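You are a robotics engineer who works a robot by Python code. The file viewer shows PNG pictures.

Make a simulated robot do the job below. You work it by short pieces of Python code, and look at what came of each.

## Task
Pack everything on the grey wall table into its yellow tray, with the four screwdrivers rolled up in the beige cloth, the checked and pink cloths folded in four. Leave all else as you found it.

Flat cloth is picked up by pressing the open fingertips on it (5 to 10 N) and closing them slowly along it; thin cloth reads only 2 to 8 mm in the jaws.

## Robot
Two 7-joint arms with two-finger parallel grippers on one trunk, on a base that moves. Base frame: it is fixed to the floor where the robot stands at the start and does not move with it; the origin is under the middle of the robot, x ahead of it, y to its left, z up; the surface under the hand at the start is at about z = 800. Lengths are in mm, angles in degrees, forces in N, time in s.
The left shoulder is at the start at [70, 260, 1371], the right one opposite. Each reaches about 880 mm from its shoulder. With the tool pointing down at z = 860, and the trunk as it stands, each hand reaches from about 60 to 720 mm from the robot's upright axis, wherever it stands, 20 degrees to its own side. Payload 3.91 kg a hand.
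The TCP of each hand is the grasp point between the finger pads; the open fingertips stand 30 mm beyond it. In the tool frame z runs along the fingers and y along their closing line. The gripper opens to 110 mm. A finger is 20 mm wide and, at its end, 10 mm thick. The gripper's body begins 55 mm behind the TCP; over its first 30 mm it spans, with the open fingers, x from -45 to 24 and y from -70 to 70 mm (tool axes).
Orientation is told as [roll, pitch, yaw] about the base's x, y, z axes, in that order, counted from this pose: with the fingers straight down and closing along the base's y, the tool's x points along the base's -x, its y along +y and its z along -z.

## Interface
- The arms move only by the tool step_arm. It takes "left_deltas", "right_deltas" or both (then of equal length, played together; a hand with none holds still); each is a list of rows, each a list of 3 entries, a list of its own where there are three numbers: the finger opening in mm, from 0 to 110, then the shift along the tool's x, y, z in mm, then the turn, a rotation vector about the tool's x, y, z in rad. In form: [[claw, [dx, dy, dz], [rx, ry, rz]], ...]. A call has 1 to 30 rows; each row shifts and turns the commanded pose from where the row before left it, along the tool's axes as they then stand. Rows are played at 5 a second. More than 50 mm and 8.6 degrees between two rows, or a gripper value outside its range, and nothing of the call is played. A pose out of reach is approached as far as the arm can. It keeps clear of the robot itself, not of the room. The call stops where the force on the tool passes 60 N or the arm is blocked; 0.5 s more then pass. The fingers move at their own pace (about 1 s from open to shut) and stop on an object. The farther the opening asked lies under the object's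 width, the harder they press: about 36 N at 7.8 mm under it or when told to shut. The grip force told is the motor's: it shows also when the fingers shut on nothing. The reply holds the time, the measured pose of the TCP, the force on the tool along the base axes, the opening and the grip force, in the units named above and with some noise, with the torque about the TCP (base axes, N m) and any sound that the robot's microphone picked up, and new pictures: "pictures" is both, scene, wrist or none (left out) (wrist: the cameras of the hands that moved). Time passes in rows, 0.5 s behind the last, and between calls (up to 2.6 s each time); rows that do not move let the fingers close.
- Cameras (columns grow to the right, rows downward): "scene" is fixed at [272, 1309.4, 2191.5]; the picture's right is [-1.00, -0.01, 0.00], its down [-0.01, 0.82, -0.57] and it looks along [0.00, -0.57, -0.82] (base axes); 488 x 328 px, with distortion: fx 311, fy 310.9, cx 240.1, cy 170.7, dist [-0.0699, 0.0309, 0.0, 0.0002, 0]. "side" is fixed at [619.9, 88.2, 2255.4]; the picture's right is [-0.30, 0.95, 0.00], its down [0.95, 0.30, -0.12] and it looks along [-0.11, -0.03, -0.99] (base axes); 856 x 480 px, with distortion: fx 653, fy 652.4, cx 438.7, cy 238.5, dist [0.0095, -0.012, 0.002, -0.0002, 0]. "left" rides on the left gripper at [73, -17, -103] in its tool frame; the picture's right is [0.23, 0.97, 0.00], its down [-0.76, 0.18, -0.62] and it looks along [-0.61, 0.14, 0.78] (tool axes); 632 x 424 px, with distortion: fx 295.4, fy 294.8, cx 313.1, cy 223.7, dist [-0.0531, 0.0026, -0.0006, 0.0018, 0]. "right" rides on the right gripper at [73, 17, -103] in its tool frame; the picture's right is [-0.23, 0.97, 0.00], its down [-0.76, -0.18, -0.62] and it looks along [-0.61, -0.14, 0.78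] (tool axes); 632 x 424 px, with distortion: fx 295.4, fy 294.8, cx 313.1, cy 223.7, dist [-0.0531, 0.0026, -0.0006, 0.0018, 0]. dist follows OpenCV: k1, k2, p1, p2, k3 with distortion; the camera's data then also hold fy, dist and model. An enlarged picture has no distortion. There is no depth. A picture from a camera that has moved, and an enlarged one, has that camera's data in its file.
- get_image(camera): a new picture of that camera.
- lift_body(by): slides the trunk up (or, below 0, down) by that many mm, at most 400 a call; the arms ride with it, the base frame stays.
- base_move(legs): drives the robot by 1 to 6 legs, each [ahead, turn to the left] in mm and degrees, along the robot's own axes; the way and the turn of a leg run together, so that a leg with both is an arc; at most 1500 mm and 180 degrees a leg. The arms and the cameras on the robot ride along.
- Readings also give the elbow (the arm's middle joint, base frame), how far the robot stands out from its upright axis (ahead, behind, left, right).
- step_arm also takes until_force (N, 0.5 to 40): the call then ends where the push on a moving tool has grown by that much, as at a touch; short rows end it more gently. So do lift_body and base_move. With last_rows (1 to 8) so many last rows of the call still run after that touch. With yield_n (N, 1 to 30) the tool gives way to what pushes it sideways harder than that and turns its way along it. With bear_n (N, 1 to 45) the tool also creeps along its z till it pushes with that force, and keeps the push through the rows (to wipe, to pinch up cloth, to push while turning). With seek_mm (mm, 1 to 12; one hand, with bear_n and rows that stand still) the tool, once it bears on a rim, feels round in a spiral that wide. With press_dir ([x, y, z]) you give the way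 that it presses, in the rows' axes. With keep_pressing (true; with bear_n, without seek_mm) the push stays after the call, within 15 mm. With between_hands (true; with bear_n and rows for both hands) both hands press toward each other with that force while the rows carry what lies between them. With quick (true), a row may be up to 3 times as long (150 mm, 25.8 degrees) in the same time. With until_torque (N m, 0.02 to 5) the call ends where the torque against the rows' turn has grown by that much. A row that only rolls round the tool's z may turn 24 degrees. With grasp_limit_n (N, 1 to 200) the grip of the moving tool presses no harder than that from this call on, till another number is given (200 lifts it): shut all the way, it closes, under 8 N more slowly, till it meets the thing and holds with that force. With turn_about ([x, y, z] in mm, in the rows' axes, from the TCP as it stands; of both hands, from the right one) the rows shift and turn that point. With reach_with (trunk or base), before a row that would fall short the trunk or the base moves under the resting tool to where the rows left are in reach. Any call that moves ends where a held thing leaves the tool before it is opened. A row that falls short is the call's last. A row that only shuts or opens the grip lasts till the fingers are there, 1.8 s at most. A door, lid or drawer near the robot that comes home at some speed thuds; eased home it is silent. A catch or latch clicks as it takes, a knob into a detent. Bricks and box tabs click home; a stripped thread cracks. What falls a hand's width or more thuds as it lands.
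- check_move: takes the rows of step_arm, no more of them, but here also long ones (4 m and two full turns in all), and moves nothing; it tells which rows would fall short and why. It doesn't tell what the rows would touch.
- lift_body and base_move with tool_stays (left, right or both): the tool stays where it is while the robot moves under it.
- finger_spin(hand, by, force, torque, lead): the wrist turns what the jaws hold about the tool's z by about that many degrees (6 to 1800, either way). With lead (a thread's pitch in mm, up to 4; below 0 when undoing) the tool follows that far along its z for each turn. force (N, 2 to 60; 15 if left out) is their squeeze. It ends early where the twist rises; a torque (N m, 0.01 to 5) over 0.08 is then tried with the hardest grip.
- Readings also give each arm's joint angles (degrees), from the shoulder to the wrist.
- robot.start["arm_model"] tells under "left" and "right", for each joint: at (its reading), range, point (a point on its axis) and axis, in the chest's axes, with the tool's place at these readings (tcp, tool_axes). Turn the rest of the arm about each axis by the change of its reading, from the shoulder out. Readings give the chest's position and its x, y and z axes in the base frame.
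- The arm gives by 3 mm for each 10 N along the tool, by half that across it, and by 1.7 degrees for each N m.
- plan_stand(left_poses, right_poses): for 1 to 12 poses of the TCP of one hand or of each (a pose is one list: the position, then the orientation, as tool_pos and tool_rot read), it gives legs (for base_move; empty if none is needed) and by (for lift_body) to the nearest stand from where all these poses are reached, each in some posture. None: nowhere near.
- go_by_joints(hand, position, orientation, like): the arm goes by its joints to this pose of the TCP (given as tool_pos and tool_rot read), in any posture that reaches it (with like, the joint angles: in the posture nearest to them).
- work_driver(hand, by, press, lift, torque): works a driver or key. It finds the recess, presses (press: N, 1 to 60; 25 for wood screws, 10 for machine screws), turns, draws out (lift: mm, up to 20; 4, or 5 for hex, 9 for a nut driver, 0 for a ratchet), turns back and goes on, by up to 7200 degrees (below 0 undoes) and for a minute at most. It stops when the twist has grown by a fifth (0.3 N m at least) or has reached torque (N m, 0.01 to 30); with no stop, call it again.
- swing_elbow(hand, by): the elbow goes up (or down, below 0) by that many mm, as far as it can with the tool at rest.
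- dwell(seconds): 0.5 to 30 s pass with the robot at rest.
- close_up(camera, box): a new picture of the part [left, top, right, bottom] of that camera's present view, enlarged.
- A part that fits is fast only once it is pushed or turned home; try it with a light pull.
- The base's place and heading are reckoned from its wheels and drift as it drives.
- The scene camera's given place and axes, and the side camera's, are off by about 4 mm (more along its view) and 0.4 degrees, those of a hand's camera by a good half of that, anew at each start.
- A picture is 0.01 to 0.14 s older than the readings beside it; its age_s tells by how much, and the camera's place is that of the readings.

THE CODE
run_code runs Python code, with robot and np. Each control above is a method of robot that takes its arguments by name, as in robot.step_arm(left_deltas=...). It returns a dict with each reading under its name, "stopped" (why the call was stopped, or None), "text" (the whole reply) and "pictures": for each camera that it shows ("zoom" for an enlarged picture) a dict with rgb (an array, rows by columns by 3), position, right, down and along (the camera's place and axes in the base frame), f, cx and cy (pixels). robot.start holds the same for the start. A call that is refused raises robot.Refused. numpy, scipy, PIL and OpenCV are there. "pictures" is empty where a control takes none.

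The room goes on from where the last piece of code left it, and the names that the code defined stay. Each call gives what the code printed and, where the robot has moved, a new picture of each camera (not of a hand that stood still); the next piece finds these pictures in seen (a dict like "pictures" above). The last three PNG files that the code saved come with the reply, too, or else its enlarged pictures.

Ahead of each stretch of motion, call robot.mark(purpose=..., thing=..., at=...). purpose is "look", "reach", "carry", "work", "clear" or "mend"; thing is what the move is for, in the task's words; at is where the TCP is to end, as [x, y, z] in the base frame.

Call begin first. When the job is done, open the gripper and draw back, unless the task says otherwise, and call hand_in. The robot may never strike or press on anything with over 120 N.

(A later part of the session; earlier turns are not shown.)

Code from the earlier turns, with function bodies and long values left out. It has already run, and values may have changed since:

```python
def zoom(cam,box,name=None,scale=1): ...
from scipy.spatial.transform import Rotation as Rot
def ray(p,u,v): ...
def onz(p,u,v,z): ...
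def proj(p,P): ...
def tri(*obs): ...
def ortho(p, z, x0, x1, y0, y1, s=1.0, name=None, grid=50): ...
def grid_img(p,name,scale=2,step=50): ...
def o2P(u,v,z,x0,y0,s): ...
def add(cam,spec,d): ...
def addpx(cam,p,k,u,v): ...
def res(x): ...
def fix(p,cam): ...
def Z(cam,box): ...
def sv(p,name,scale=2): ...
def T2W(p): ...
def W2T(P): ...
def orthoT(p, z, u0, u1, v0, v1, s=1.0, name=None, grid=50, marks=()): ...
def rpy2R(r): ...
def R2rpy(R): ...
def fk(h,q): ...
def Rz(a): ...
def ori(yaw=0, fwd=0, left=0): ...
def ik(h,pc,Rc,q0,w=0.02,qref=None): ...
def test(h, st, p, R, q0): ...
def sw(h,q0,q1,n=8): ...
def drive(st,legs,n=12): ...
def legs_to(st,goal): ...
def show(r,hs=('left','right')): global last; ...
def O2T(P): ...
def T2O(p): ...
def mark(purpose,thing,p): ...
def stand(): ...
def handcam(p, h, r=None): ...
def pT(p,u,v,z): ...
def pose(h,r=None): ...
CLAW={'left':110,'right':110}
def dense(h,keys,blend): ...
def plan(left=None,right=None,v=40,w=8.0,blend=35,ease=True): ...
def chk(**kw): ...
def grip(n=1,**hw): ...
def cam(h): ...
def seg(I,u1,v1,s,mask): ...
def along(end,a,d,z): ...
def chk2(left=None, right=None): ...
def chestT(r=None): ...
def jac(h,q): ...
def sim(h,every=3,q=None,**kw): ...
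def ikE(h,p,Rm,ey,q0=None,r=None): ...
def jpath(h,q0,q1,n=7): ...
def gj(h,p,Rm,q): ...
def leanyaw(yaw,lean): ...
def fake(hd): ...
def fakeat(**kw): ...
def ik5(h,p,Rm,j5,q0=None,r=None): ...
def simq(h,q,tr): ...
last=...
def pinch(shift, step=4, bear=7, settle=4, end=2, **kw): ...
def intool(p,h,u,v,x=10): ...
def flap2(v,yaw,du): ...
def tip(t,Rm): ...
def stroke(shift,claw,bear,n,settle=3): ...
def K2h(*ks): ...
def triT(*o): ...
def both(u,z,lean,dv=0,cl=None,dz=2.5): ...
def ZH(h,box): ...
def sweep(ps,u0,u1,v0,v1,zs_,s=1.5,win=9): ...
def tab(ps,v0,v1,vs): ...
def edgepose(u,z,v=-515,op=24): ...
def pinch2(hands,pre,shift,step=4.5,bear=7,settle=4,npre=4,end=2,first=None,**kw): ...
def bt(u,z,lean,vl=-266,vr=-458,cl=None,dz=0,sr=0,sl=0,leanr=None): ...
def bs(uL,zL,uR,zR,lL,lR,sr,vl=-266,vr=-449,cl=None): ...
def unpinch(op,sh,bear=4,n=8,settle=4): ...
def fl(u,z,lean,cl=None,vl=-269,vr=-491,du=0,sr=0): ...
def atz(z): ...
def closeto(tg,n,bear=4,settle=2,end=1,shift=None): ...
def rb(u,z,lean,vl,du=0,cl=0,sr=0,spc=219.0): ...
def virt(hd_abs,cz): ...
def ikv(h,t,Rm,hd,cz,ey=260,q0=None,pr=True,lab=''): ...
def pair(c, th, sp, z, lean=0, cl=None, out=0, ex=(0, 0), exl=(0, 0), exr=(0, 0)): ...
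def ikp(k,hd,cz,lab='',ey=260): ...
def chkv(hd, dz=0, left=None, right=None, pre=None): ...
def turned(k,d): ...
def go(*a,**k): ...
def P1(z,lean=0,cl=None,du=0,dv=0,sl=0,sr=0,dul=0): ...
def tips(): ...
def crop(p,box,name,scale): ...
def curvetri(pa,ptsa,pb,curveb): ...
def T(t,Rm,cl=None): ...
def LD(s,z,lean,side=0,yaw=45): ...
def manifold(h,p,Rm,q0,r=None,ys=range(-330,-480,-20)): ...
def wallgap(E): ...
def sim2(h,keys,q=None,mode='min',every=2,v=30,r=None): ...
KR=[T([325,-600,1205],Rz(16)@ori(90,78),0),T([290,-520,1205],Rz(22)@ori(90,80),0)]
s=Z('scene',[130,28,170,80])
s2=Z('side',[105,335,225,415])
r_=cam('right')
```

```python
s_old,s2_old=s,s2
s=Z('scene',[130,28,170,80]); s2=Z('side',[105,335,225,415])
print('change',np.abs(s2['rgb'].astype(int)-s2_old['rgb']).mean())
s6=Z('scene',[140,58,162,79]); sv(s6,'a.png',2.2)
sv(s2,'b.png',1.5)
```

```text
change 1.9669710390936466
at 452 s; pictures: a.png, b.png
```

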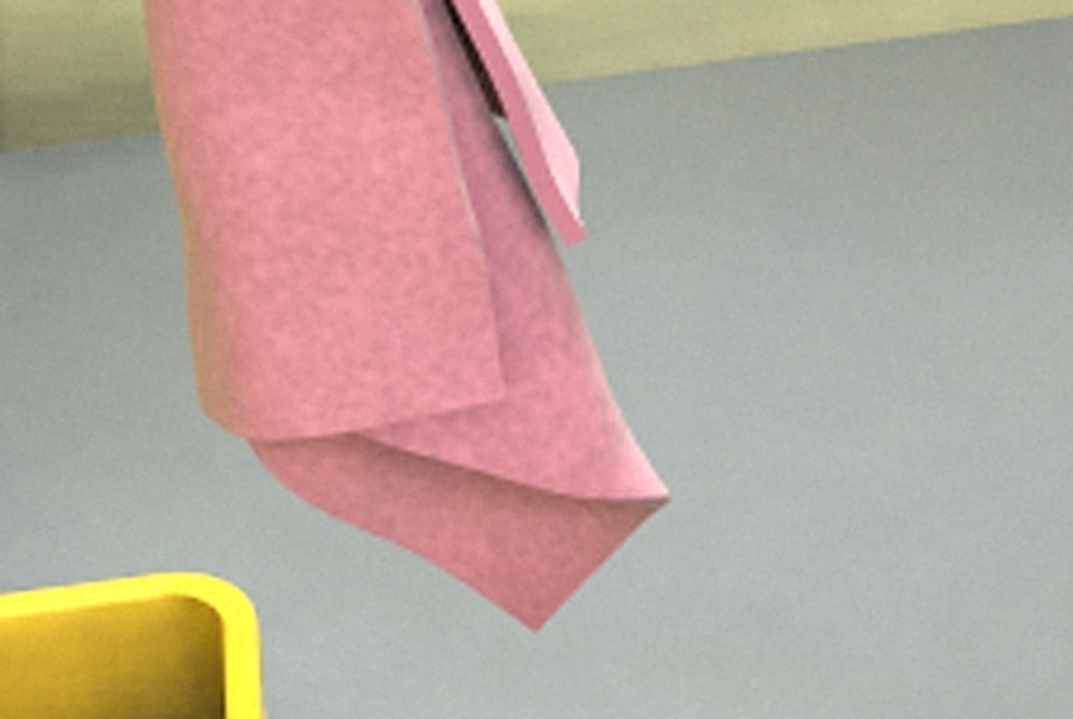

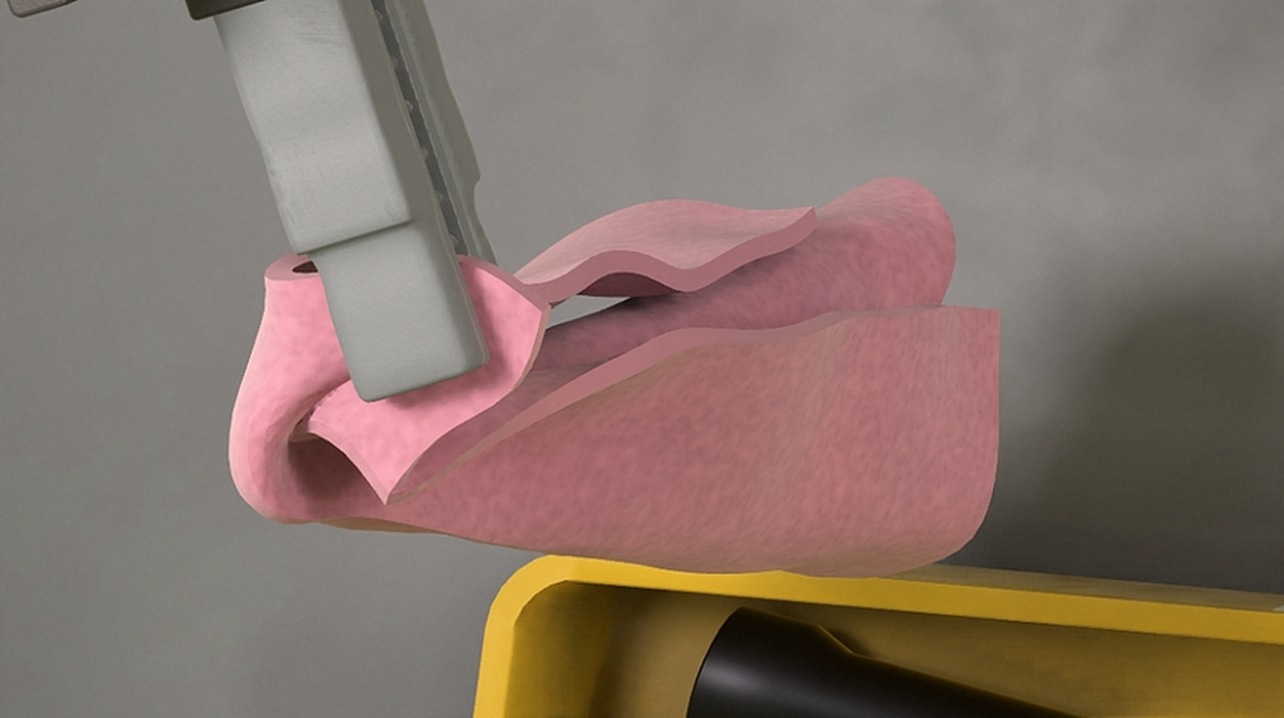

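```python
def curvetri(pa,ptsa,pb,curveb,z0=795,z1=900):
    cb=np.array(curveb,float);t=np.linspace(0,len(cb)-1,400);cb=np.stack([np.interp(t,np.arange(len(cb)),cb[:,i]) for i in (0,1)],1)
    out=[]
    for p in ptsa:
        zs_=np.arange(z0,z1,0.5);X=np.array([W2T(onz(pa,p[0],p[1],z)) for z in zs_]);uv=proj(pb,T2W(X))
        dd=np.linalg.norm(uv[:,None]-cb[None],axis=2).min(1);i=dd.argmin();out.append(X[i]);print(np.round(p),X[i].round(),'d',dd[i].round(2))
    return np.array(out)
print('P4',triT((s6,504/2.2,398/2.2),(s2,999/1.5,310/1.5)))
print('P2',triT((s6,575/2.2,241/2.2),(s2,813/1.5,212/1.5)))
print('ridge',triT((s6,670/2.2,497/2.2),(s2,905/1.5,180/1.5)))
print('lower edge');E1=curvetri(s2,np.array([(999,360),(998,420),(995,480),(975,535)])/1.5,s6,np.array([(504,398),(420,415),(350,434),(290,441),(240,436),(205,410)])/2.2,880,1000)
print('side edge');E2=curvetri(s2,np.array([(950,305),(880,308),(800,322),(700,328),(600,365)])/1.5,s,np.array([(592,625),(584,560),(565,490),(540,410),(525,330),(490,250),(455,190),(415,148)])/2.4,930,1210)
print('P1',triT((s2,548/1.5,305/1.5),(s,508/2.4,168/2.4)),tips()[1])
```

```text
P4 (array([ 295. , -493. ,  999.1]), [0.3, 0.3])
P2 (array([ 278.3, -533. , 1003.2]), [0.2, 0.2])
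ridge (array([ 274.9, -537.1,  941.1]), [0.6, 0.6])
lower edge
[666. 240.] [ 306. -492.  999.] d 0.2
[665. 280.] [ 318. -491.  998.] d 0.37
[663. 320.] [ 330. -490.  998.] d 0.23
[650. 357.] [ 342. -493.  998.] d 0.33
side edge
[633. 203.] [ 287. -478. 1072.] d 0.06
[587. 205.] [ 289. -491. 1072.] d 0.07
[533. 215.] [ 290. -499. 1094.] d 0.11
[467. 219.] [ 288. -501. 1136.] d 0.09
[400. 243.] [ 293. -508. 1162.] d 0.08
P1 (array([ 278. , -503.1, 1200.8]), [0.6, 0.6]) [ 290.49932847 -519.30873217 1204.98745779]
at 452 s; pictures: none, as the robot has not moved
```

```python
RL=Rz(-8)@ori(0,88)
KL=[T([225,-370,1000],Rz(-15)@ori(-40,62),28),T([252,-481,1019],RL,26)]
sim2('left',KL,every=3)
chk(left=KL,v=35)
KL2=KL+[T([315,-490,1019],RL,26),T([320,-450,1050],ori(-45,78),0),T([325,-410,1075],Rz(-15)@ori(-90,65),0)]
pr,Rr_=pose('right')
KR2=[(pr,Rr_,0)]*3+[T([310,-575,1170],Rz(25)@ori(90,76),0),T([325,-620,1075],Rz(30)@ori(90,65),0)]
chk(left=KL2,right=KR2,v=35)
```

```text
0 [ 240. -150.  981.] [   0.   -8.   18.  123.   28.  -92. -136.] elb [-119. -277. 1049.] gap 697 wr [  84. -205. 1141.]
3 [ 235. -226.  986.] [  11.  -36.   38.  127.   43.  -86. -168.] elb [ -71. -440. 1117.] gap 529 wr [  88. -275. 1167.]
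6 [ 229. -314.  994.] [  48.  -47.   91.  126.   89.  -95. -238.] elb [  52. -491. 1235.] gap 463 wr [ 112. -270. 1183.]
9 [ 231. -389. 1003.] [  49.  -50.  104.  117.  103. -115. -249.] elb [  40. -506. 1245.] gap 449 wr [  98. -310. 1131.]
12 [ 242. -440. 1012.] [  49.  -51.  110.  103.  106. -132. -245.] elb [  29. -514. 1246.] gap 443 wr [  99. -363. 1080.]
15 [ 252. -481. 1019.] [  49.  -51.  117.   87.  106. -146. -245.] elb [  28. -513. 1244.] gap 443 wr [ 104. -421. 1043.]
rows 14
left hand would fall short: row 3, 4, 5, 6, 7, 8, 9, 10, 11, 12, 13, 14 (row 3: the arm would meet the robot's body; short by 31.0 mm and 7.0 degrees; another posture of the arm reaches the last pose; with reach_with the robot looks for a place from which the rows are in reach)
rows 28
left hand would fall short: row 3, 4, 5, 6, 7, 8, 9, 10, 11, 12, 13, 14, 15, 17 (row 3: the arm would meet the robot's body; short by 32.0 mm and 8.0 degrees; another posture of the arm reaches the last pose; with reach_with the robot looks for a place from which the rows are in reach)
at 452 s; pictures: scene, side
```

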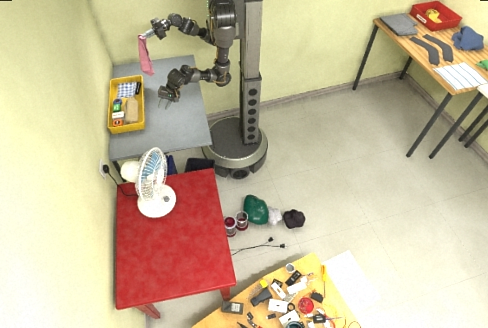

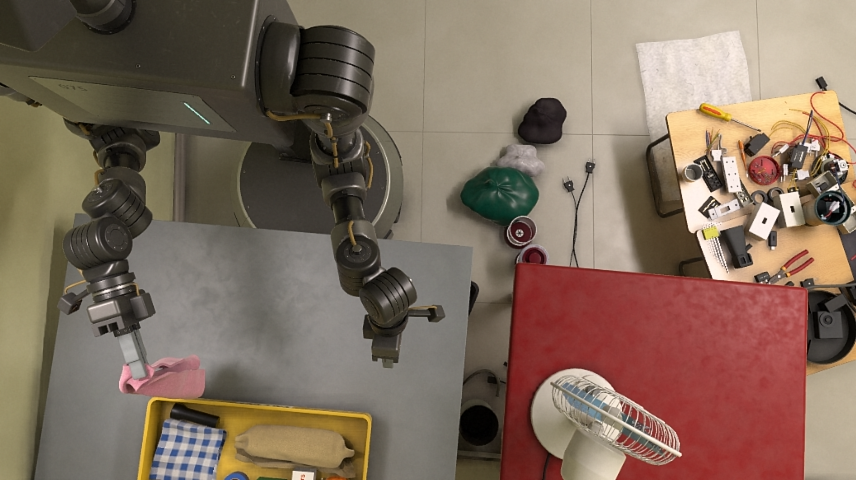

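```python
def rollA(Rm,a): return Rm@Rot.from_rotvec([0,0,np.radians(a)]).as_matrix()
def HL(az,lean,roll):
    # left hand: heading az, lean, roll 0 = camera left, 90 = camera below
    return rollA(Rz(az)@ori(-90,lean),-roll)
print(np.abs(HL(0,88,90)-ori(0,88)).max())
for az in(-8,-20):
    RL=HL(az,88,90);f_=RL[:,2]
    G=np.array([315,-490,1019.])
    KL=[T([275,-190,965],HL(-6,58,8),28),T([255,-340,990],HL(-20,80,50),28),T(G-65*f_,RL,26)]
    print(az);sim2('left',KL,every=3)
    chk(left=KL,v=35)
    KL2=KL+[T(G,RL,26),T([320,-450,1050],HL(-15,80,45),0),T([325,-410,1075],HL(-15,68,0),0)]
    KR2=[(pr,Rr_,0)]*4+[T([310,-575,1170],Rz(25)@ori(90,76),0),T([325,-620,1075],Rz(30)@ori(90,65),0)]
    chk(left=KL2,right=KR2,v=35)
```

```text
0.0
-8
0 [ 240. -150.  981.] [   0.   -8.   18.  123.   28.  -92. -136.] elb [-119. -277. 1049.] gap 697 wr [  84. -205. 1141.]
3 [ 264. -179.  970.] [  68.  -30.  122.  119.   34.  -86. -237.] elb [ 156. -406. 1283.] gap 535 wr [ 134. -203. 1168.]
6 [ 269. -241.  973.] [  70.  -25.  137.  115.   35. -102. -240.] elb [ 168. -384. 1285.] gap 556 wr [ 120. -216. 1129.]
9 [ 258. -319.  986.] [  67.  -30.  141.  111.   38. -115. -230.] elb [ 147. -411. 1272.] gap 531 wr [ 104. -259. 1099.]
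12 [ 254. -395. 1003.] [  69.  -32.  153.  107.   47. -120. -229.] elb [ 141. -430. 1284.] gap 514 wr [  94. -321. 1082.]
15 [ 251. -470. 1019.] [  71.  -33.  168.   99.   56. -124. -230.] elb [ 137. -442. 1293.] gap 502 wr [  86. -396. 1070.]
16 [ 251. -481. 1021.] [  71.  -33.  170.   98.   57. -125. -231.] elb [ 136. -444. 1293.] gap 500 wr [  85. -408. 1068.]
rows 16
left hand would fall short: row 2, 3, 4, 5, 6, 7, 8, 9, 10, 11, 12, 13, 14, 15, 16 (row 2: the arm can't take that pose from this posture; short by 14.0 mm and 8.0 degrees; another posture of the arm reaches the last pose; with reach_with the robot looks for a place from which the rows are in reach)
rows 29
left hand would fall short: row 2, 3, 4, 5, 6, 7, 8, 9, 10, 11, 12, 13, 14, 15, 16, 17 (row 2: the arm can't take that pose from this posture; short by 15.0 mm and 8.0 degrees; another posture of the arm reaches the last pose; with reach_with the robot looks for a place from which the rows are in reach)
-20
0 [ 240. -150.  981.] [   0.   -8.   18.  123.   28.  -92. -136.] elb [-119. -277. 1049.] gap 697 wr [  84. -205. 1141.]
3 [ 264. -179.  970.] [  67.  -31.  120.  119.   34.  -86. -236.] elb [ 152. -410. 1279.] gap 532 wr [ 135. -204. 1169.]
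6 [ 269. -237.  972.] [  70.  -25.  137.  115.   35. -101. -241.] elb [ 169. -383. 1284.] gap 557 wr [ 121. -214. 1131.]
9 [ 259. -313.  985.] [  67.  -30.  141.  112.   39. -114. -231.] elb [ 148. -411. 1272.] gap 532 wr [ 105. -256. 1101.]
12 [ 255. -386. 1001.] [  68.  -34.  146.  108.   44. -119. -222.] elb [ 134. -438. 1280.] gap 506 wr [ 100. -307. 1088.]
15 [ 254. -457. 1019.] [  70.  -38.  153.  103.   51. -121. -214.] elb [ 124. -461. 1296.] gap 485 wr [  99. -363. 1084.]
16 [ 254. -468. 1021.] [  71.  -38.  155.  102.   53. -121. -214.] elb [ 122. -463. 1297.] gap 482 wr [  99. -372. 1083.]
rows 16
left hand would fall short: row 2, 3, 4, 5, 6, 7, 8, 9, 10, 11, 12, 13, 14, 15, 16 (row 2: the arm can't take that pose from this posture; short by 14.0 mm and 8.0 degrees; another posture of the arm reaches the last pose; with reach_with the robot looks for a place from which the rows are in reach)
rows 29
left hand would fall short: row 2, 3, 4, 5, 6, 7, 8, 9, 10, 11, 12, 13, 14, 15, 16, 17 (row 2: the arm can't take that pose from this posture; short by 14.0 mm and 8.0 degrees; another posture of the arm reaches the last pose; with reach_with the robot looks for a place from which the rows are in reach)
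at 452 s; pictures: scene, side
```

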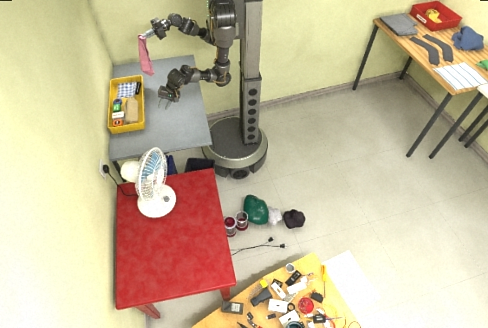

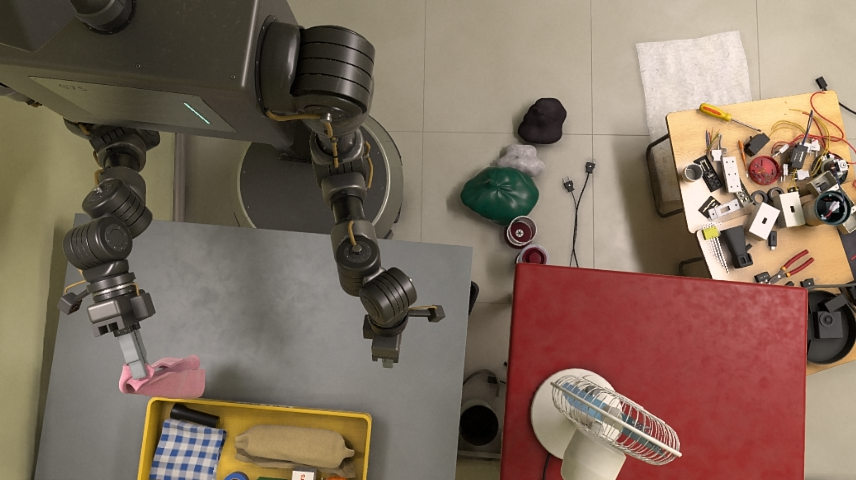

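```python
RL=HL(-12,88,90);f_=RL[:,2];G=np.array([315,-490,1019.])
Ppre=T(G-65*f_,RL)[0]
for ey in (230,260,300):
    q1,e=ikE('left',Ppre,RL,ey,q0=[10,0,-30,90,10,-10,-20]);o,B=chestT();print(ey,q1.round(),round(e,2),(B@fk('left',q1)[2][3]+o).round(),(B@fk('left',q1)[2][4]+o).round())
q1,e=ikE('left',Ppre,RL,270,q0=[10,0,-30,90,10,-10,-20])
jpath('left',last['left_joint angles'],q1,9)
for k in [T(G,RL,26),T([320,-450,1050],HL(-15,80,45),0),T([325,-410,1075],HL(-15,68,0),0)]:
    q2,e=ikE('left',k[0],k[1],270,q0=q1);print(q2.round(),round(e,2))
```

```text
230 [-13.  -2. -40. 102.  29.   0. -10.] 0.0 [-214. -259. 1051.] [ -39. -415. 1032.]
260 [ -8.   4. -50. 101.  40.  -2.  -5.] 0.0 [-183. -230. 1046.] [ -40. -415. 1029.]
300 [  5.  10. -72.  99.  61.  -9.   3.] 0.0 [-109. -192. 1049.] [ -39. -414. 1020.]
0.0 [ 224. -150. 1007.] z [ 0.5  -0.   -0.86] cam [ 173.  -76. 1096.] elb [-119. -277. 1049.] [   0.   -8.   18.  123.   28.  -92. -136.]
0.12 [ 258. -174. 1008.] z [ 0.59  0.06 -0.8 ] cam [ 184. -108. 1087.] elb [-123. -271. 1048.] [  -0.   -7.    9.  120.   30.  -81. -120.]
0.25 [ 284. -205. 1010.] z [ 0.68  0.1  -0.73] cam [ 192. -147. 1073.] elb [-127. -264. 1047.] [  -1.   -5.   -0.  118.   32.  -70. -103.]
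0.38 [ 301. -243. 1012.] z [ 0.77  0.11 -0.63] cam [ 194. -191. 1054.] elb [-132. -258. 1046.] [ -2.  -3.  -9. 115.  34. -59. -87.]
0.5 [ 309. -286. 1015.] z [ 0.84  0.09 -0.53] cam [ 193. -239. 1033.] elb [-138. -251. 1045.] [ -3.  -2. -18. 112.  36. -48. -70.]
0.62 [ 305. -332. 1017.] z [ 0.91  0.05 -0.41] cam [ 186. -290. 1009.] elb [-145. -244. 1045.] [ -3.   0. -27. 109.  38. -37. -53.]
0.75 [ 290. -379. 1019.] z [ 0.96 -0.01 -0.29] cam [ 173. -343.  987.] elb [-153. -237. 1045.] [ -4.   2. -36. 106.  40. -25. -37.]
0.88 [ 262. -426. 1021.] z [ 0.98 -0.1  -0.16] cam [ 152. -397.  967.] elb [-161. -229. 1045.] [ -5.   4. -45. 104.  42. -14. -20.]
1.0 [ 222. -470. 1022.] z [ 0.98 -0.21 -0.03] cam [ 119. -448.  953.] elb [-169. -221. 1045.] [ -6.   5. -54. 101.  44.  -3.  -3.]
[  7.   6. -61.  91.  50.  -9.   6.] 0.0
[ -2.   4. -40. 108.  28. -23. -49.] 0.0
[  0.   4. -32. 119.  24. -48. -98.] 0.0
at 452 s; pictures: none, as the robot has not moved
```

```python
mark('reach','pink cloth',G-30*f_)
gj('left',Ppre,RL,q1)
l=cam('left');sv(l,'a.png',1.8)
s2=Z('side',[105,325,255,415]); sv(s2,'b.png',1.4)
s6=Z('scene',[135,52,175,86]); sv(s6,'c.png',2.2)
```

```text
t 454.9 stopped None base [345.0, -418.3, 10.8] chestz 1424.7
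  left T [ 221.7 -470.5 1022.1] rot [-4.6, -88.1, 5.2] F [-1.5, -0.4, 0.1] w 30.9 g 0.1 elb [-172. -223. 1046.] q [ -6.   5. -54. 101.  43.  -3.  -3.]
  > stops so far: 1
at 455 s; pictures: scene, left, side, a.png, b.png, c.png
```

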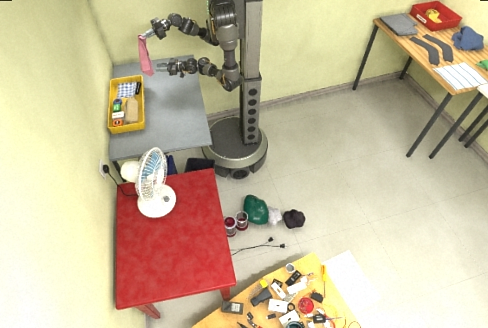

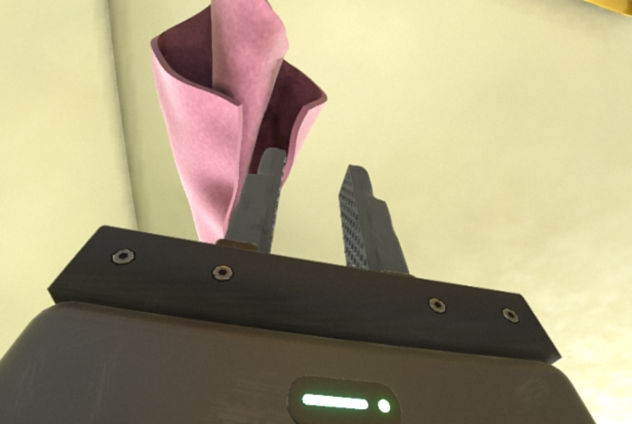

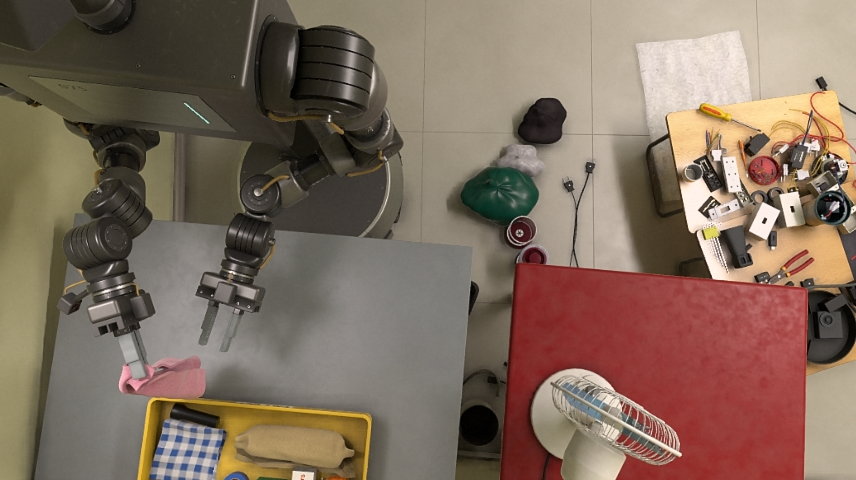

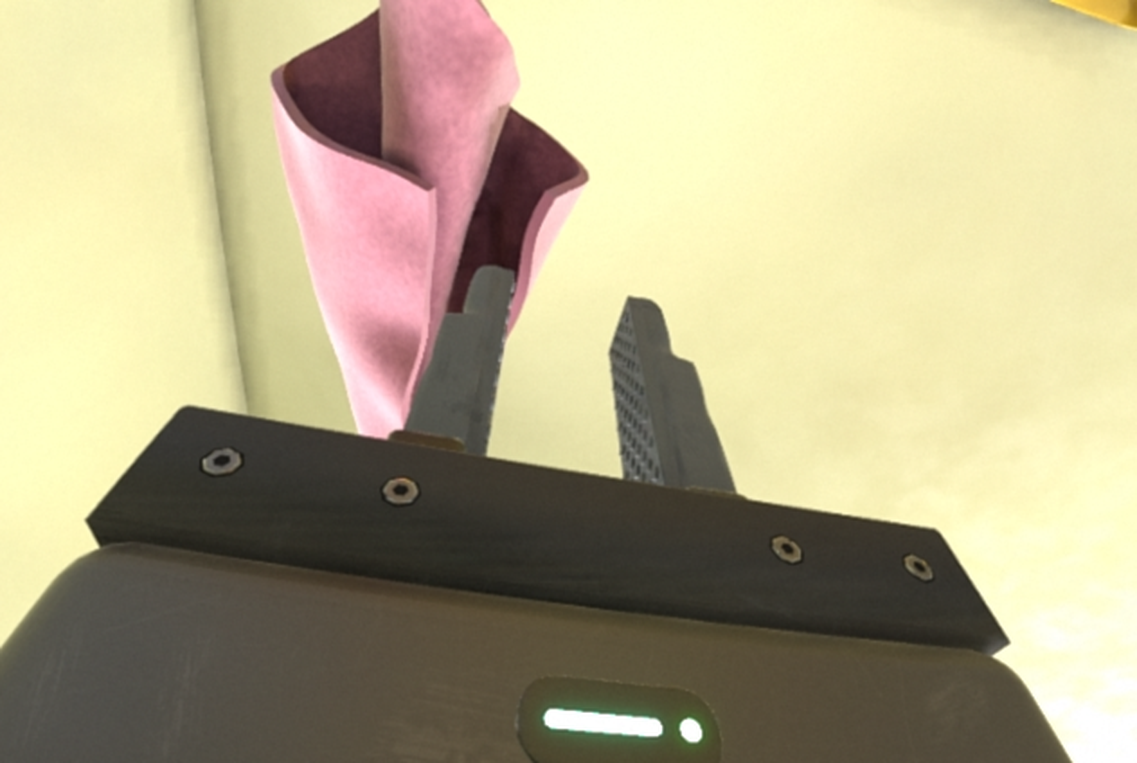

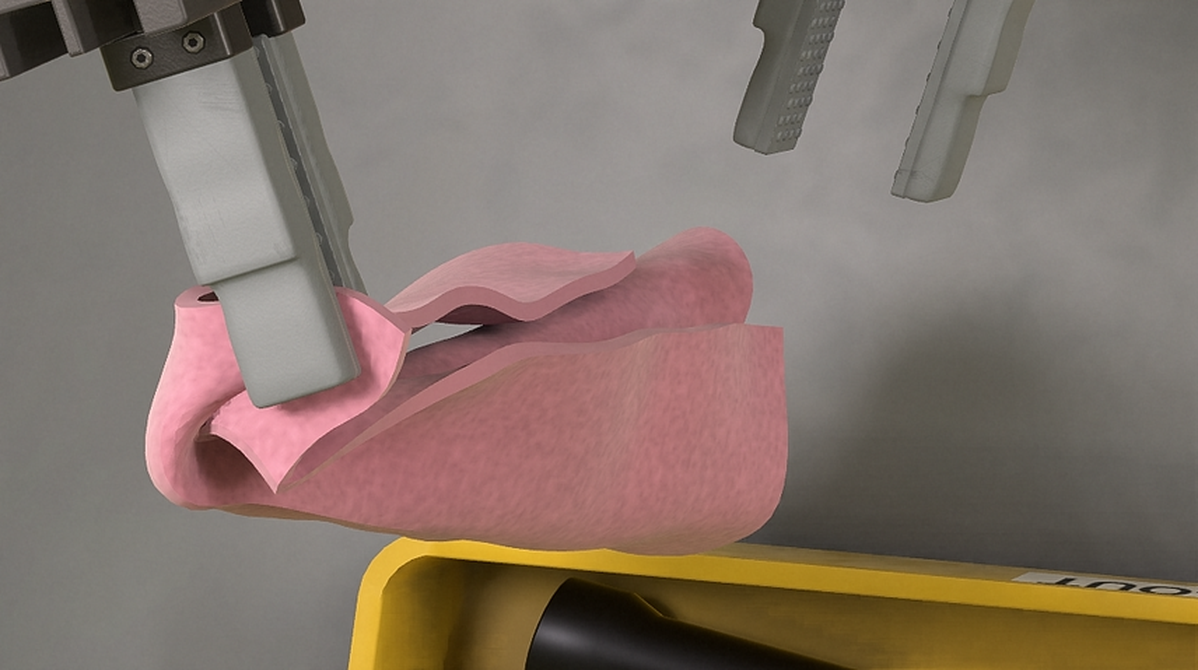

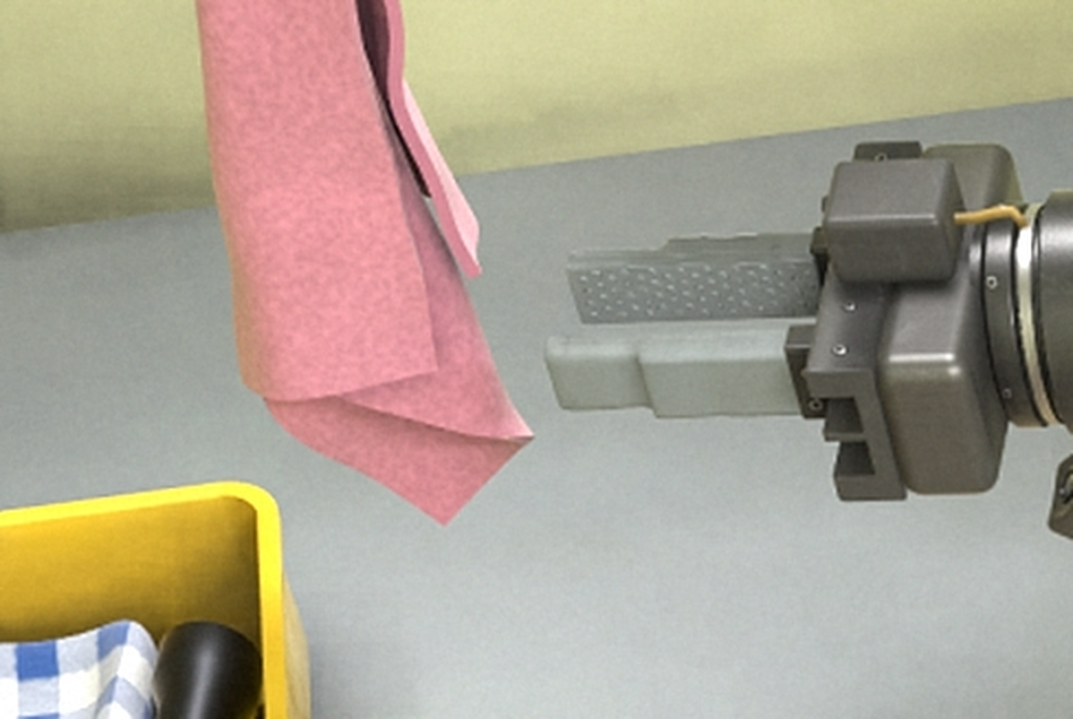

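```python
print('P4',triT((l,549/1.8,192/1.8),(s2,783/1.4,328/1.4),(s6,436/2.2,371/2.2)))
print('P2',triT((l,432/1.8,188/1.8),(s2,633/1.4,256/1.4),(s6,475/2.2,272/2.2)))
print('edge');curvetri(s6,np.array([(432,330),(428,280),(422,240),(410,200)])/2.2,l,np.array([(549,192),(533,222),(524,255),(518,300),(510,335)])/1.8,980,1100)
print('lower');curvetri(s6,np.array([(400,378),(350,392),(300,401),(262,398)])/2.2,l,np.array([(549,192),(575,182),(587,174),(570,152),(540,127),(510,107)])/1.8,980,1100)
for z in (1000,1020,1040): print(z,pT(l,470/1.8,215/1.8,z),pT(l,490/1.8,165/1.8,z-30))
```

```text
P4 (array([ 294. , -494.3,  999.3]), [1.5, 1.2, 0.5])
P2 (array([ 279.2, -530.6, 1005.6]), [0.7, 0.5, 0.4])
edge
[196. 150.] [ 292. -499. 1010.] d 0.49
[195. 127.] [ 289. -498. 1028.] d 0.52
[192. 109.] [ 288. -497. 1042.] d 0.07
[186.  91.] [ 288. -498. 1054.] d 1.99
lower
[182. 172.] [ 304. -492. 1000.] d 0.4
[159. 178.] [ 322. -505.  988.] d 0.2
[136. 182.] [ 335. -489.  998.] d 2.28
[119. 181.] [ 345. -489. 1001.] d 2.63
1000 [ 250.8 -507.5 1000. ] [ 186.5 -485.7  970. ]
1020 [ 307.2 -525.2 1020. ] [ 265.7 -508.6  990. ]
1040 [ 363.6 -542.8 1040. ] [ 344.8 -531.4 1010. ]
at 455 s; pictures: none, as the robot has not moved
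```

```python
CLAW['left']=30
RL=HL(-2,88,90);G=np.array([312,-494.5,1017.])
KL=[T([275,-493,1017],RL,28),T(G,RL,28),T(G,RL,0)]
chk(left=KL,v=[16,11,1],blend=8)
go(left=KL,v=[16,11,1],blend=8,tail=[0,0,0])
l=ZH('left',[170,40,450,260]);sv(l,'a.png',1.6)
s2=Z('side',[105,325,255,415]); sv(s2,'b.png',1.4)
s6=Z('scene',[135,52,175,86]); sv(s6,'c.png',2.2)
```

```text
rows 8
every row is in reach
t 462.4 stopped None base [345.0, -418.3, 10.8] chestz 1424.7
  left T [ 282.3 -492.7 1017.5] rot [3.2, -88.1, 7.5] F [-1.6, -0.2, 0.5] w 3.4 g 12.9 elb [-132. -303. 1052.] q [ -0.  -7. -48.  86.  48.   1.  -4.]
  > left joints allow a turn about the tool's z of: [180.0, 0.0]
  > stops so far: 1
  rows 11 err {'left': array([ 0.3,  0.7, -0.5])}
at 462 s; pictures: scene, left, side, a.png, b.png, c.png
```

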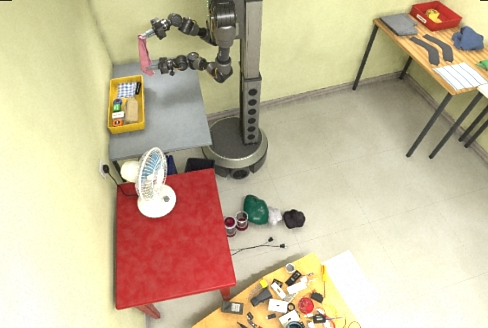

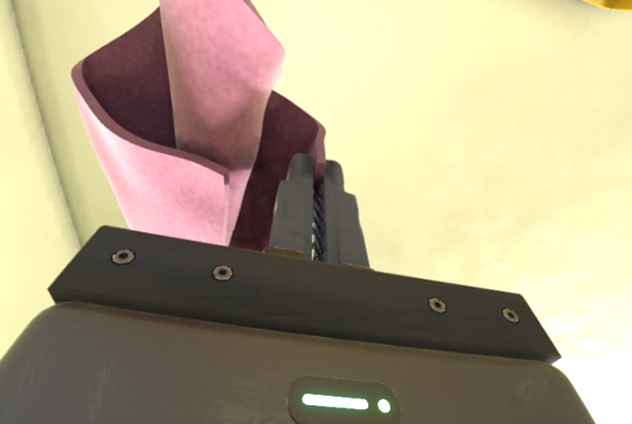

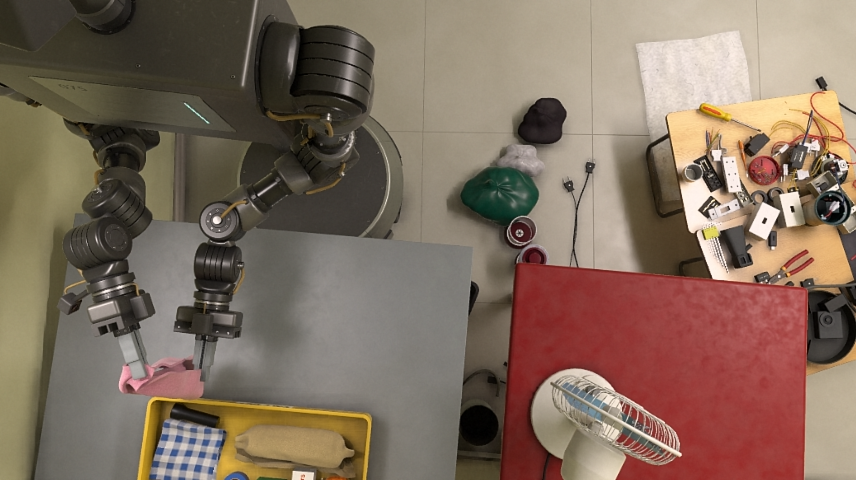

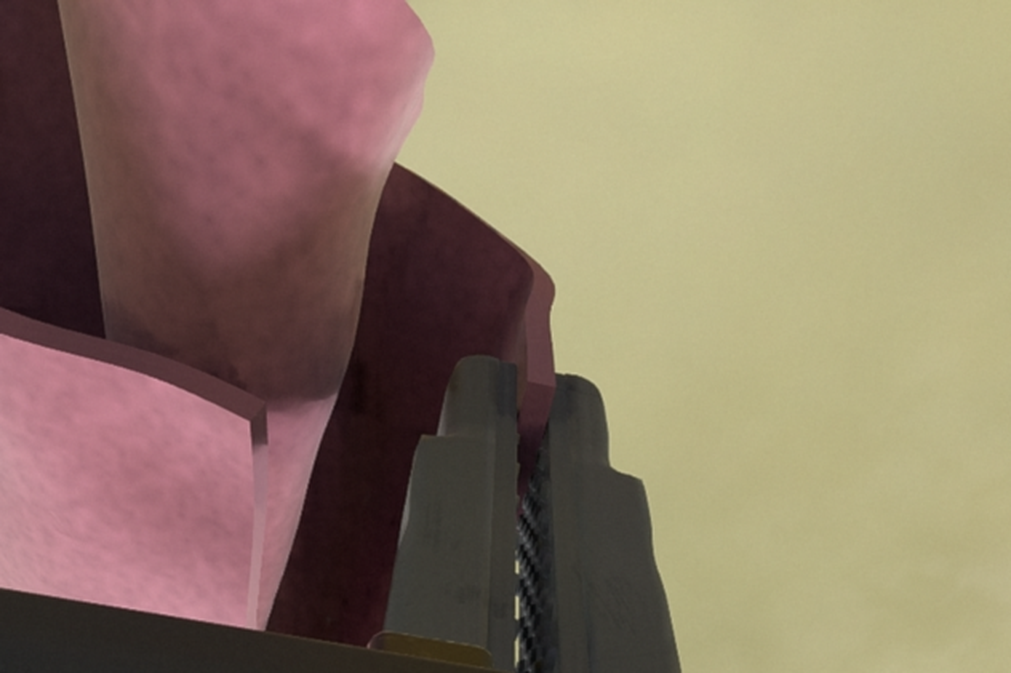

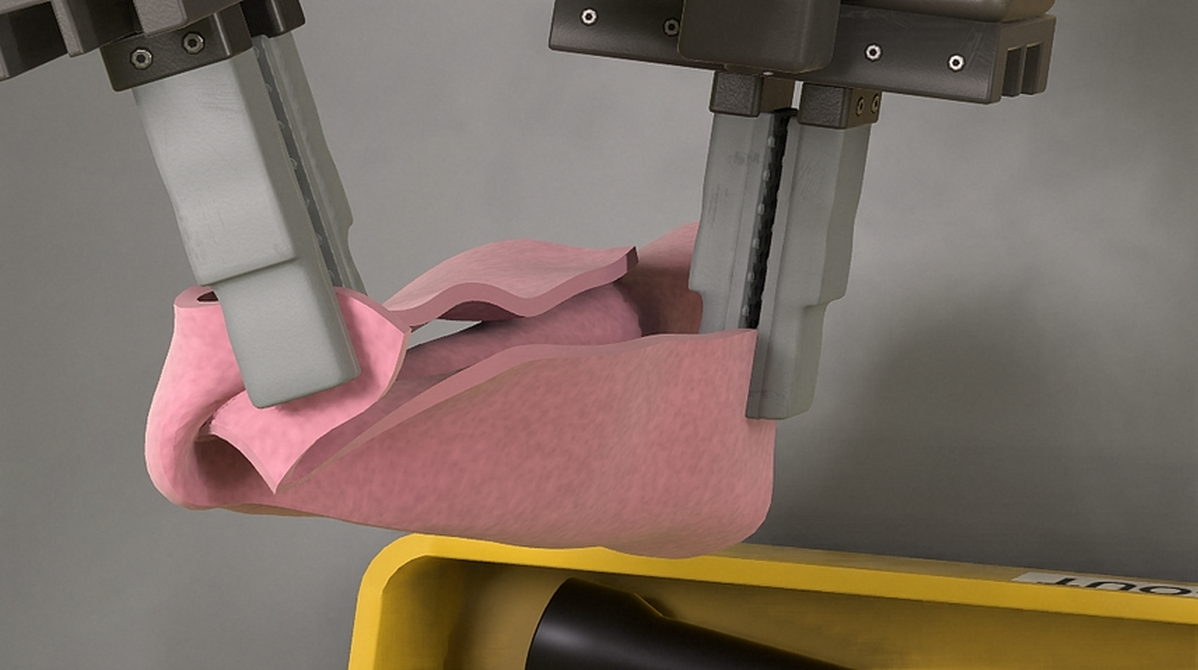

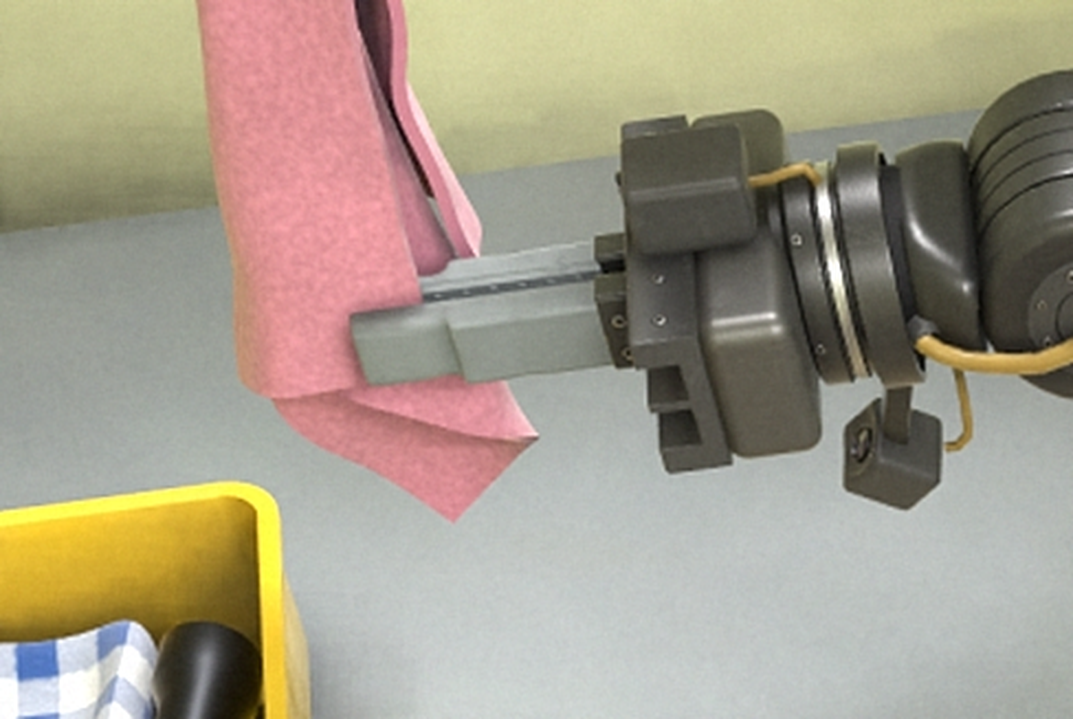

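```python
def HR(az,lean): return Rz(az)@ori(90,lean)
def two(u,z,lean,sp=216,vc=-505,azl=-12,azr=32,cl=0,dur=0,dzr=0):
    return dict(left=T([u,vc+sp/2,z],HL(azl,lean,0),cl),right=T([u+dur,vc-sp/2,z+dzr],HR(azr,lean),cl))
k1=dict(left=T([320,-440,1045],HL(-10,80,50),0),right=T([308,-570,1180],HR(25,76),0))
k2=two(328,1068,62,sp=206)
K=K2h(k1,k2);chk(**K,v=25)
sim2('right',K['right'],every=3);sim2('left',K['left'],every=3)
K2=K2h(k1,k2,two(345,1052,60),two(305,1025,58),two(190,925,48),two(75,813,38))
chk(**K2,v=35)
q=sim2('right',K2['right'],every=4);q=sim2('left',K2['left'],every=4)
```

```text
rows 13
every row is in reach
0 [ 291. -519. 1205.] [   0.   -7.  -33.  131.   18.  -53. -109.] elb [-135. -687. 1052.] gap 289 wr [  30. -603. 1195.]
3 [ 310. -573. 1163.] [ 10.  16. -33. 128.  -2. -54. -69.] elb [ -81. -845. 1067.] gap 124 wr [  76. -712. 1178.]
6 [ 326. -604. 1080.] [ 16.  28. -35. 118. -22. -46. -45.] elb [ -52. -918. 1103.] gap 48 wr [ 122. -773. 1167.]
7 [ 328. -608. 1068.] [ 17.  29. -35. 117. -24. -45. -44.] elb [ -49. -922. 1107.] gap 43 wr [ 128. -780. 1164.]
0 [ 312. -494. 1017.] [ -0.  -7. -48.  86.  48.   1.  -5.] elb [-132. -303. 1052.] gap 673 wr [  15. -483. 1027.]
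3 [ 316. -468. 1031.] [  2.   1. -51.  96.  47. -11. -23.] elb [-119. -248. 1047.] gap 726 wr [  22. -435. 1042.]
6 [ 321. -441. 1046.] [  5.   9. -53. 106.  46. -26. -44.] elb [ -98. -196. 1050.] gap 775 wr [  34. -389. 1067.]
9 [ 324. -423. 1056.] [  9.  15. -54. 113.  45. -42. -64.] elb [ -70. -163. 1060.] gap 805 wr [  51. -360. 1096.]
12 [ 327. -405. 1066.] [ 14.  16. -55. 118.  49. -57. -89.] elb [ -39. -152. 1070.] gap 813 wr [  70. -351. 1127.]
13 [ 328. -402. 1068.] [ 15.  16. -55. 118.  51. -59. -94.] elb [ -34. -152. 1072.] gap 812 wr [  72. -352. 1131.]
rows 24
every row is in reach
0 [ 291. -519. 1205.] [   0.   -7.  -33.  131.   18.  -53. -109.] elb [-135. -687. 1052.] gap 289 wr [  30. -603. 1195.]
4 [ 317. -586. 1132.] [ 13.  23. -34. 125. -12. -52. -56.] elb [ -65. -887. 1085.] gap 81 wr [  95. -743. 1176.]
8 [ 312. -613. 1029.] [ 14.  29. -36. 115. -22. -44. -46.] elb [ -65. -924. 1102.] gap 43 wr [ 115. -780. 1140.]
12 [ 218. -613.  950.] [  0.  30. -40. 117. -10. -47. -59.] elb [-144. -923. 1087.] gap 54 wr [  29. -766. 1086.]
16 [ 129. -613.  865.] [-11.  28. -44. 113.   3. -44. -72.] elb [-213. -909. 1083.] gap 76 wr [ -53. -746. 1033.]
19 [  75. -613.  813.] [-16.  27. -47. 107.   9. -41. -78.] elb [-244. -898. 1083.] gap 91 wr [ -98. -734. 1002.]
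0 [ 312. -494. 1017.] [ -0.  -7. -48.  86.  48.   1.  -5.] elb [-132. -303. 1052.] gap 673 wr [  15. -483. 1027.]
4 [ 317. -459. 1035.] [  3.   4. -52. 100.  47. -15. -29.] elb [-113. -231. 1047.] gap 742 wr [  25. -420. 1049.]
8 [ 323. -430. 1052.] [  7.  13. -54. 111.  45. -35. -55.] elb [ -82. -174. 1055.] gap 795 wr [  44. -369. 1083.]
12 [ 328. -410. 1062.] [ 13.  16. -55. 117.  48. -55. -85.] elb [ -44. -153. 1069.] gap 812 wr [  68. -352. 1120.]
16 [ 283. -397. 1005.] [  9.  18. -58. 117.  52. -57. -92.] elb [ -72. -140. 1064.] gap 828 wr [  34. -346. 1097.]
20 [ 192. -397.  926.] [ -1.  19. -63. 115.  57. -53. -93.] elb [-139. -137. 1057.] gap 839 wr [ -43. -351. 1059.]
24 [ 106. -397.  843.] [ -8.  19. -66. 107.  54. -47. -85.] elb [-189. -131. 1060.] gap 851 wr [-109. -347. 1013.]
26 [  75. -397.  813.] [-11.  19. -67. 103.  52. -45. -82.] elb [-203. -132. 1062.] gap 852 wr [-131. -345.  996.]
at 462 s; pictures: scene, side
```

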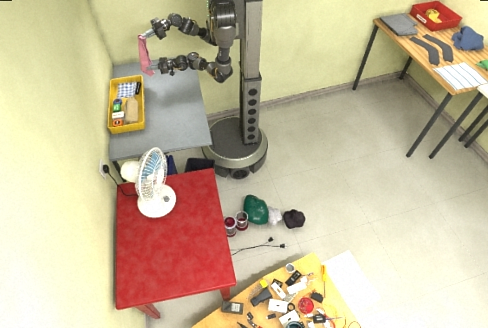

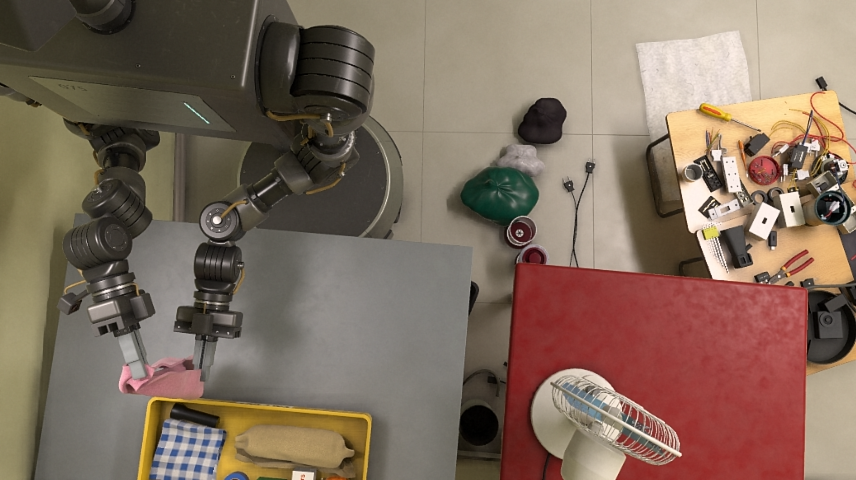

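```python
VP=-410
k1=dict(left=T([320,-385,1045],HL(-8,80,50),0),right=T([308,-515,1180],HR(26,76),0))
k2=two(328,1068,62,sp=206,vc=VP,azl=-10,azr=34)
K=K2h(k1,k2);chk(**K,v=25)
K2=K2h(k1,k2,*[two(*x,vc=VP,azl=-10,azr=34) for x in((345,1052,60),(305,1025,58),(190,925,48),(75,813,38))])
chk(**K2,v=35)
q=sim2('right',K2['right'],every=3);q=sim2('left',K2['left'],every=4)
```

```text
rows 13
every row is in reach
rows 24
every row is in reach
0 [ 291. -519. 1205.] [   0.   -7.  -33.  131.   18.  -53. -109.] elb [-135. -687. 1052.] gap 289 wr [  30. -603. 1195.]
3 [ 317. -514. 1132.] [ 10.   8. -34. 121.  -4. -55. -75.] elb [ -76. -786. 1057.] gap 183 wr [  90. -660. 1164.]
6 [ 334. -518. 1045.] [ 14.  11. -33. 109. -21. -51. -61.] elb [ -49. -813. 1069.] gap 153 wr [ 136. -687. 1136.]
9 [ 263. -518.  988.] [  5.  13. -38. 112. -10. -53. -70.] elb [-112. -820. 1055.] gap 153 wr [  67. -676. 1097.]
12 [ 194. -518.  928.] [ -4.  14. -44. 112.   3. -52. -81.] elb [-169. -821. 1052.] gap 158 wr [ 1.000e+00 -6.600e+02  1.061e+03]
15 [ 128. -518.  865.] [-10.  14. -48. 108.  13. -48. -88.] elb [-215. -818. 1054.] gap 167 wr [ -58. -646. 1026.]
18 [  75. -518.  813.] [-15.  13. -51. 102.  18. -44. -91.] elb [-243. -812. 1058.] gap 177 wr [-102. -636.  997.]
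0 [ 312. -494. 1017.] [ -0.  -7. -48.  86.  48.   1.  -5.] elb [-132. -303. 1052.] gap 673 wr [  15. -483. 1027.]
4 [ 317. -422. 1036.] [  2.   8. -50. 103.  46. -17. -28.] elb [-119. -204. 1047.] gap 770 wr [  25. -389. 1048.]
8 [ 323. -362. 1052.] [  5.  22. -50. 115.  42. -36. -49.] elb [ -92. -116. 1068.] gap 855 wr [  44. -306. 1084.]
12 [ 328. -322. 1062.] [ 12.  31. -51. 122.  35. -55. -67.] elb [ -55.  -58. 1100.] gap 908 wr [  72. -254. 1123.]
16 [ 283. -302. 1006.] [  8.  35. -54. 122.  35. -56. -68.] elb [ -83.  -35. 1107.] gap 935 wr [  40. -234. 1102.]
20 [ 193. -302.  927.] [ -3.  34. -58. 120.  43. -52. -75.] elb [-147.  -40. 1097.] gap 938 wr [ -40. -244. 1061.]
24 [ 106. -302.  843.] [-11.  33. -62. 112.  44. -45. -71.] elb [-194.  -45. 1097.] gap 938 wr [-106. -247. 1017.]
26 [  75. -302.  813.] [-13.  33. -63. 108.  43. -43. -69.] elb [-207.  -49. 1097.] gap 936 wr [-128. -247. 1001.]
at 462 s; pictures: scene, side
```

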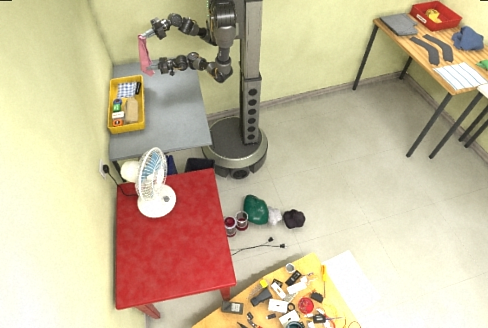

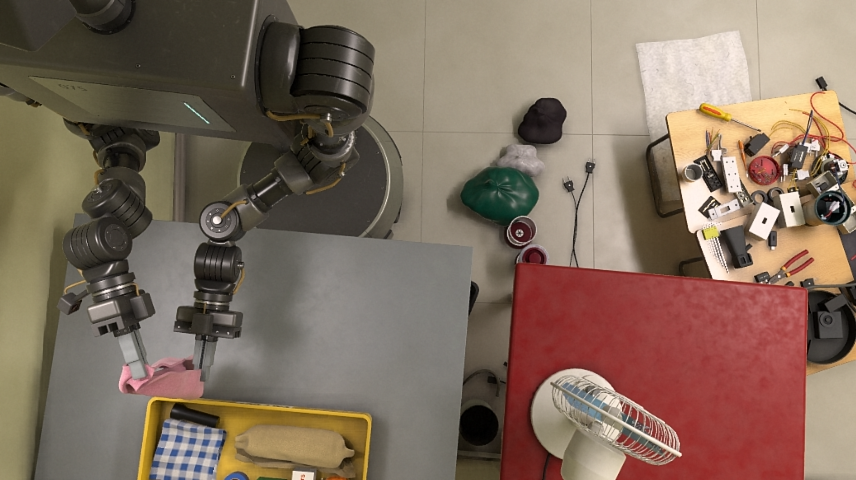

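```python
k1=dict(left=T([314,-385,1047],HL(-8,80,50),0),right=T([302,-515,1180],HR(26,76),0))
k2=two(318,1072,62,sp=208,vc=VP,azl=-10,azr=34)
mark('work','pink cloth',[292,VP,1086])
go(**K2h(k1,k2),v=22,w=7,tail=[0,0,0])
s6=Z('scene',[125,45,185,118]); sv(s6,'c.png',2.2)
s2=Z('side',[160,310,350,425]); sv(s2,'b.png',1.4)
```

```text
t 466.1 stopped None base [345.0, -418.3, 10.8] chestz 1424.7
  left T [ 291.7 -303.2 1087.2] rot [61.8, -0.1, -87.7] F [1.1, -6.4, -0.2] w 3.1 g 12.7 elb [ -54.  -41. 1110.] q [ 12.  34. -51. 126.  33. -60. -70.]
  right T [ 295.9 -526.5 1085.6] rot [-62.2, -0.2, 137.3] F [-2.7, 6.6, -0.4] w 3.1 g 36.3 elb [ -59. -811. 1065.] q [ 13.  11. -33. 114. -21. -53. -61.]
  > left joints allow a turn about the tool's z of: [100.0, -260.0]
  > right joints allow a turn about the tool's z of: [80.0, -170.0]
  > stops so far: 1
  rows 18 err {'left': array([-0.2, -1.8,  1.1]), 'right': array([-0.1,  2.3, -0.5])}
at 467 s; pictures: scene, right, left, side, c.png, b.png
```

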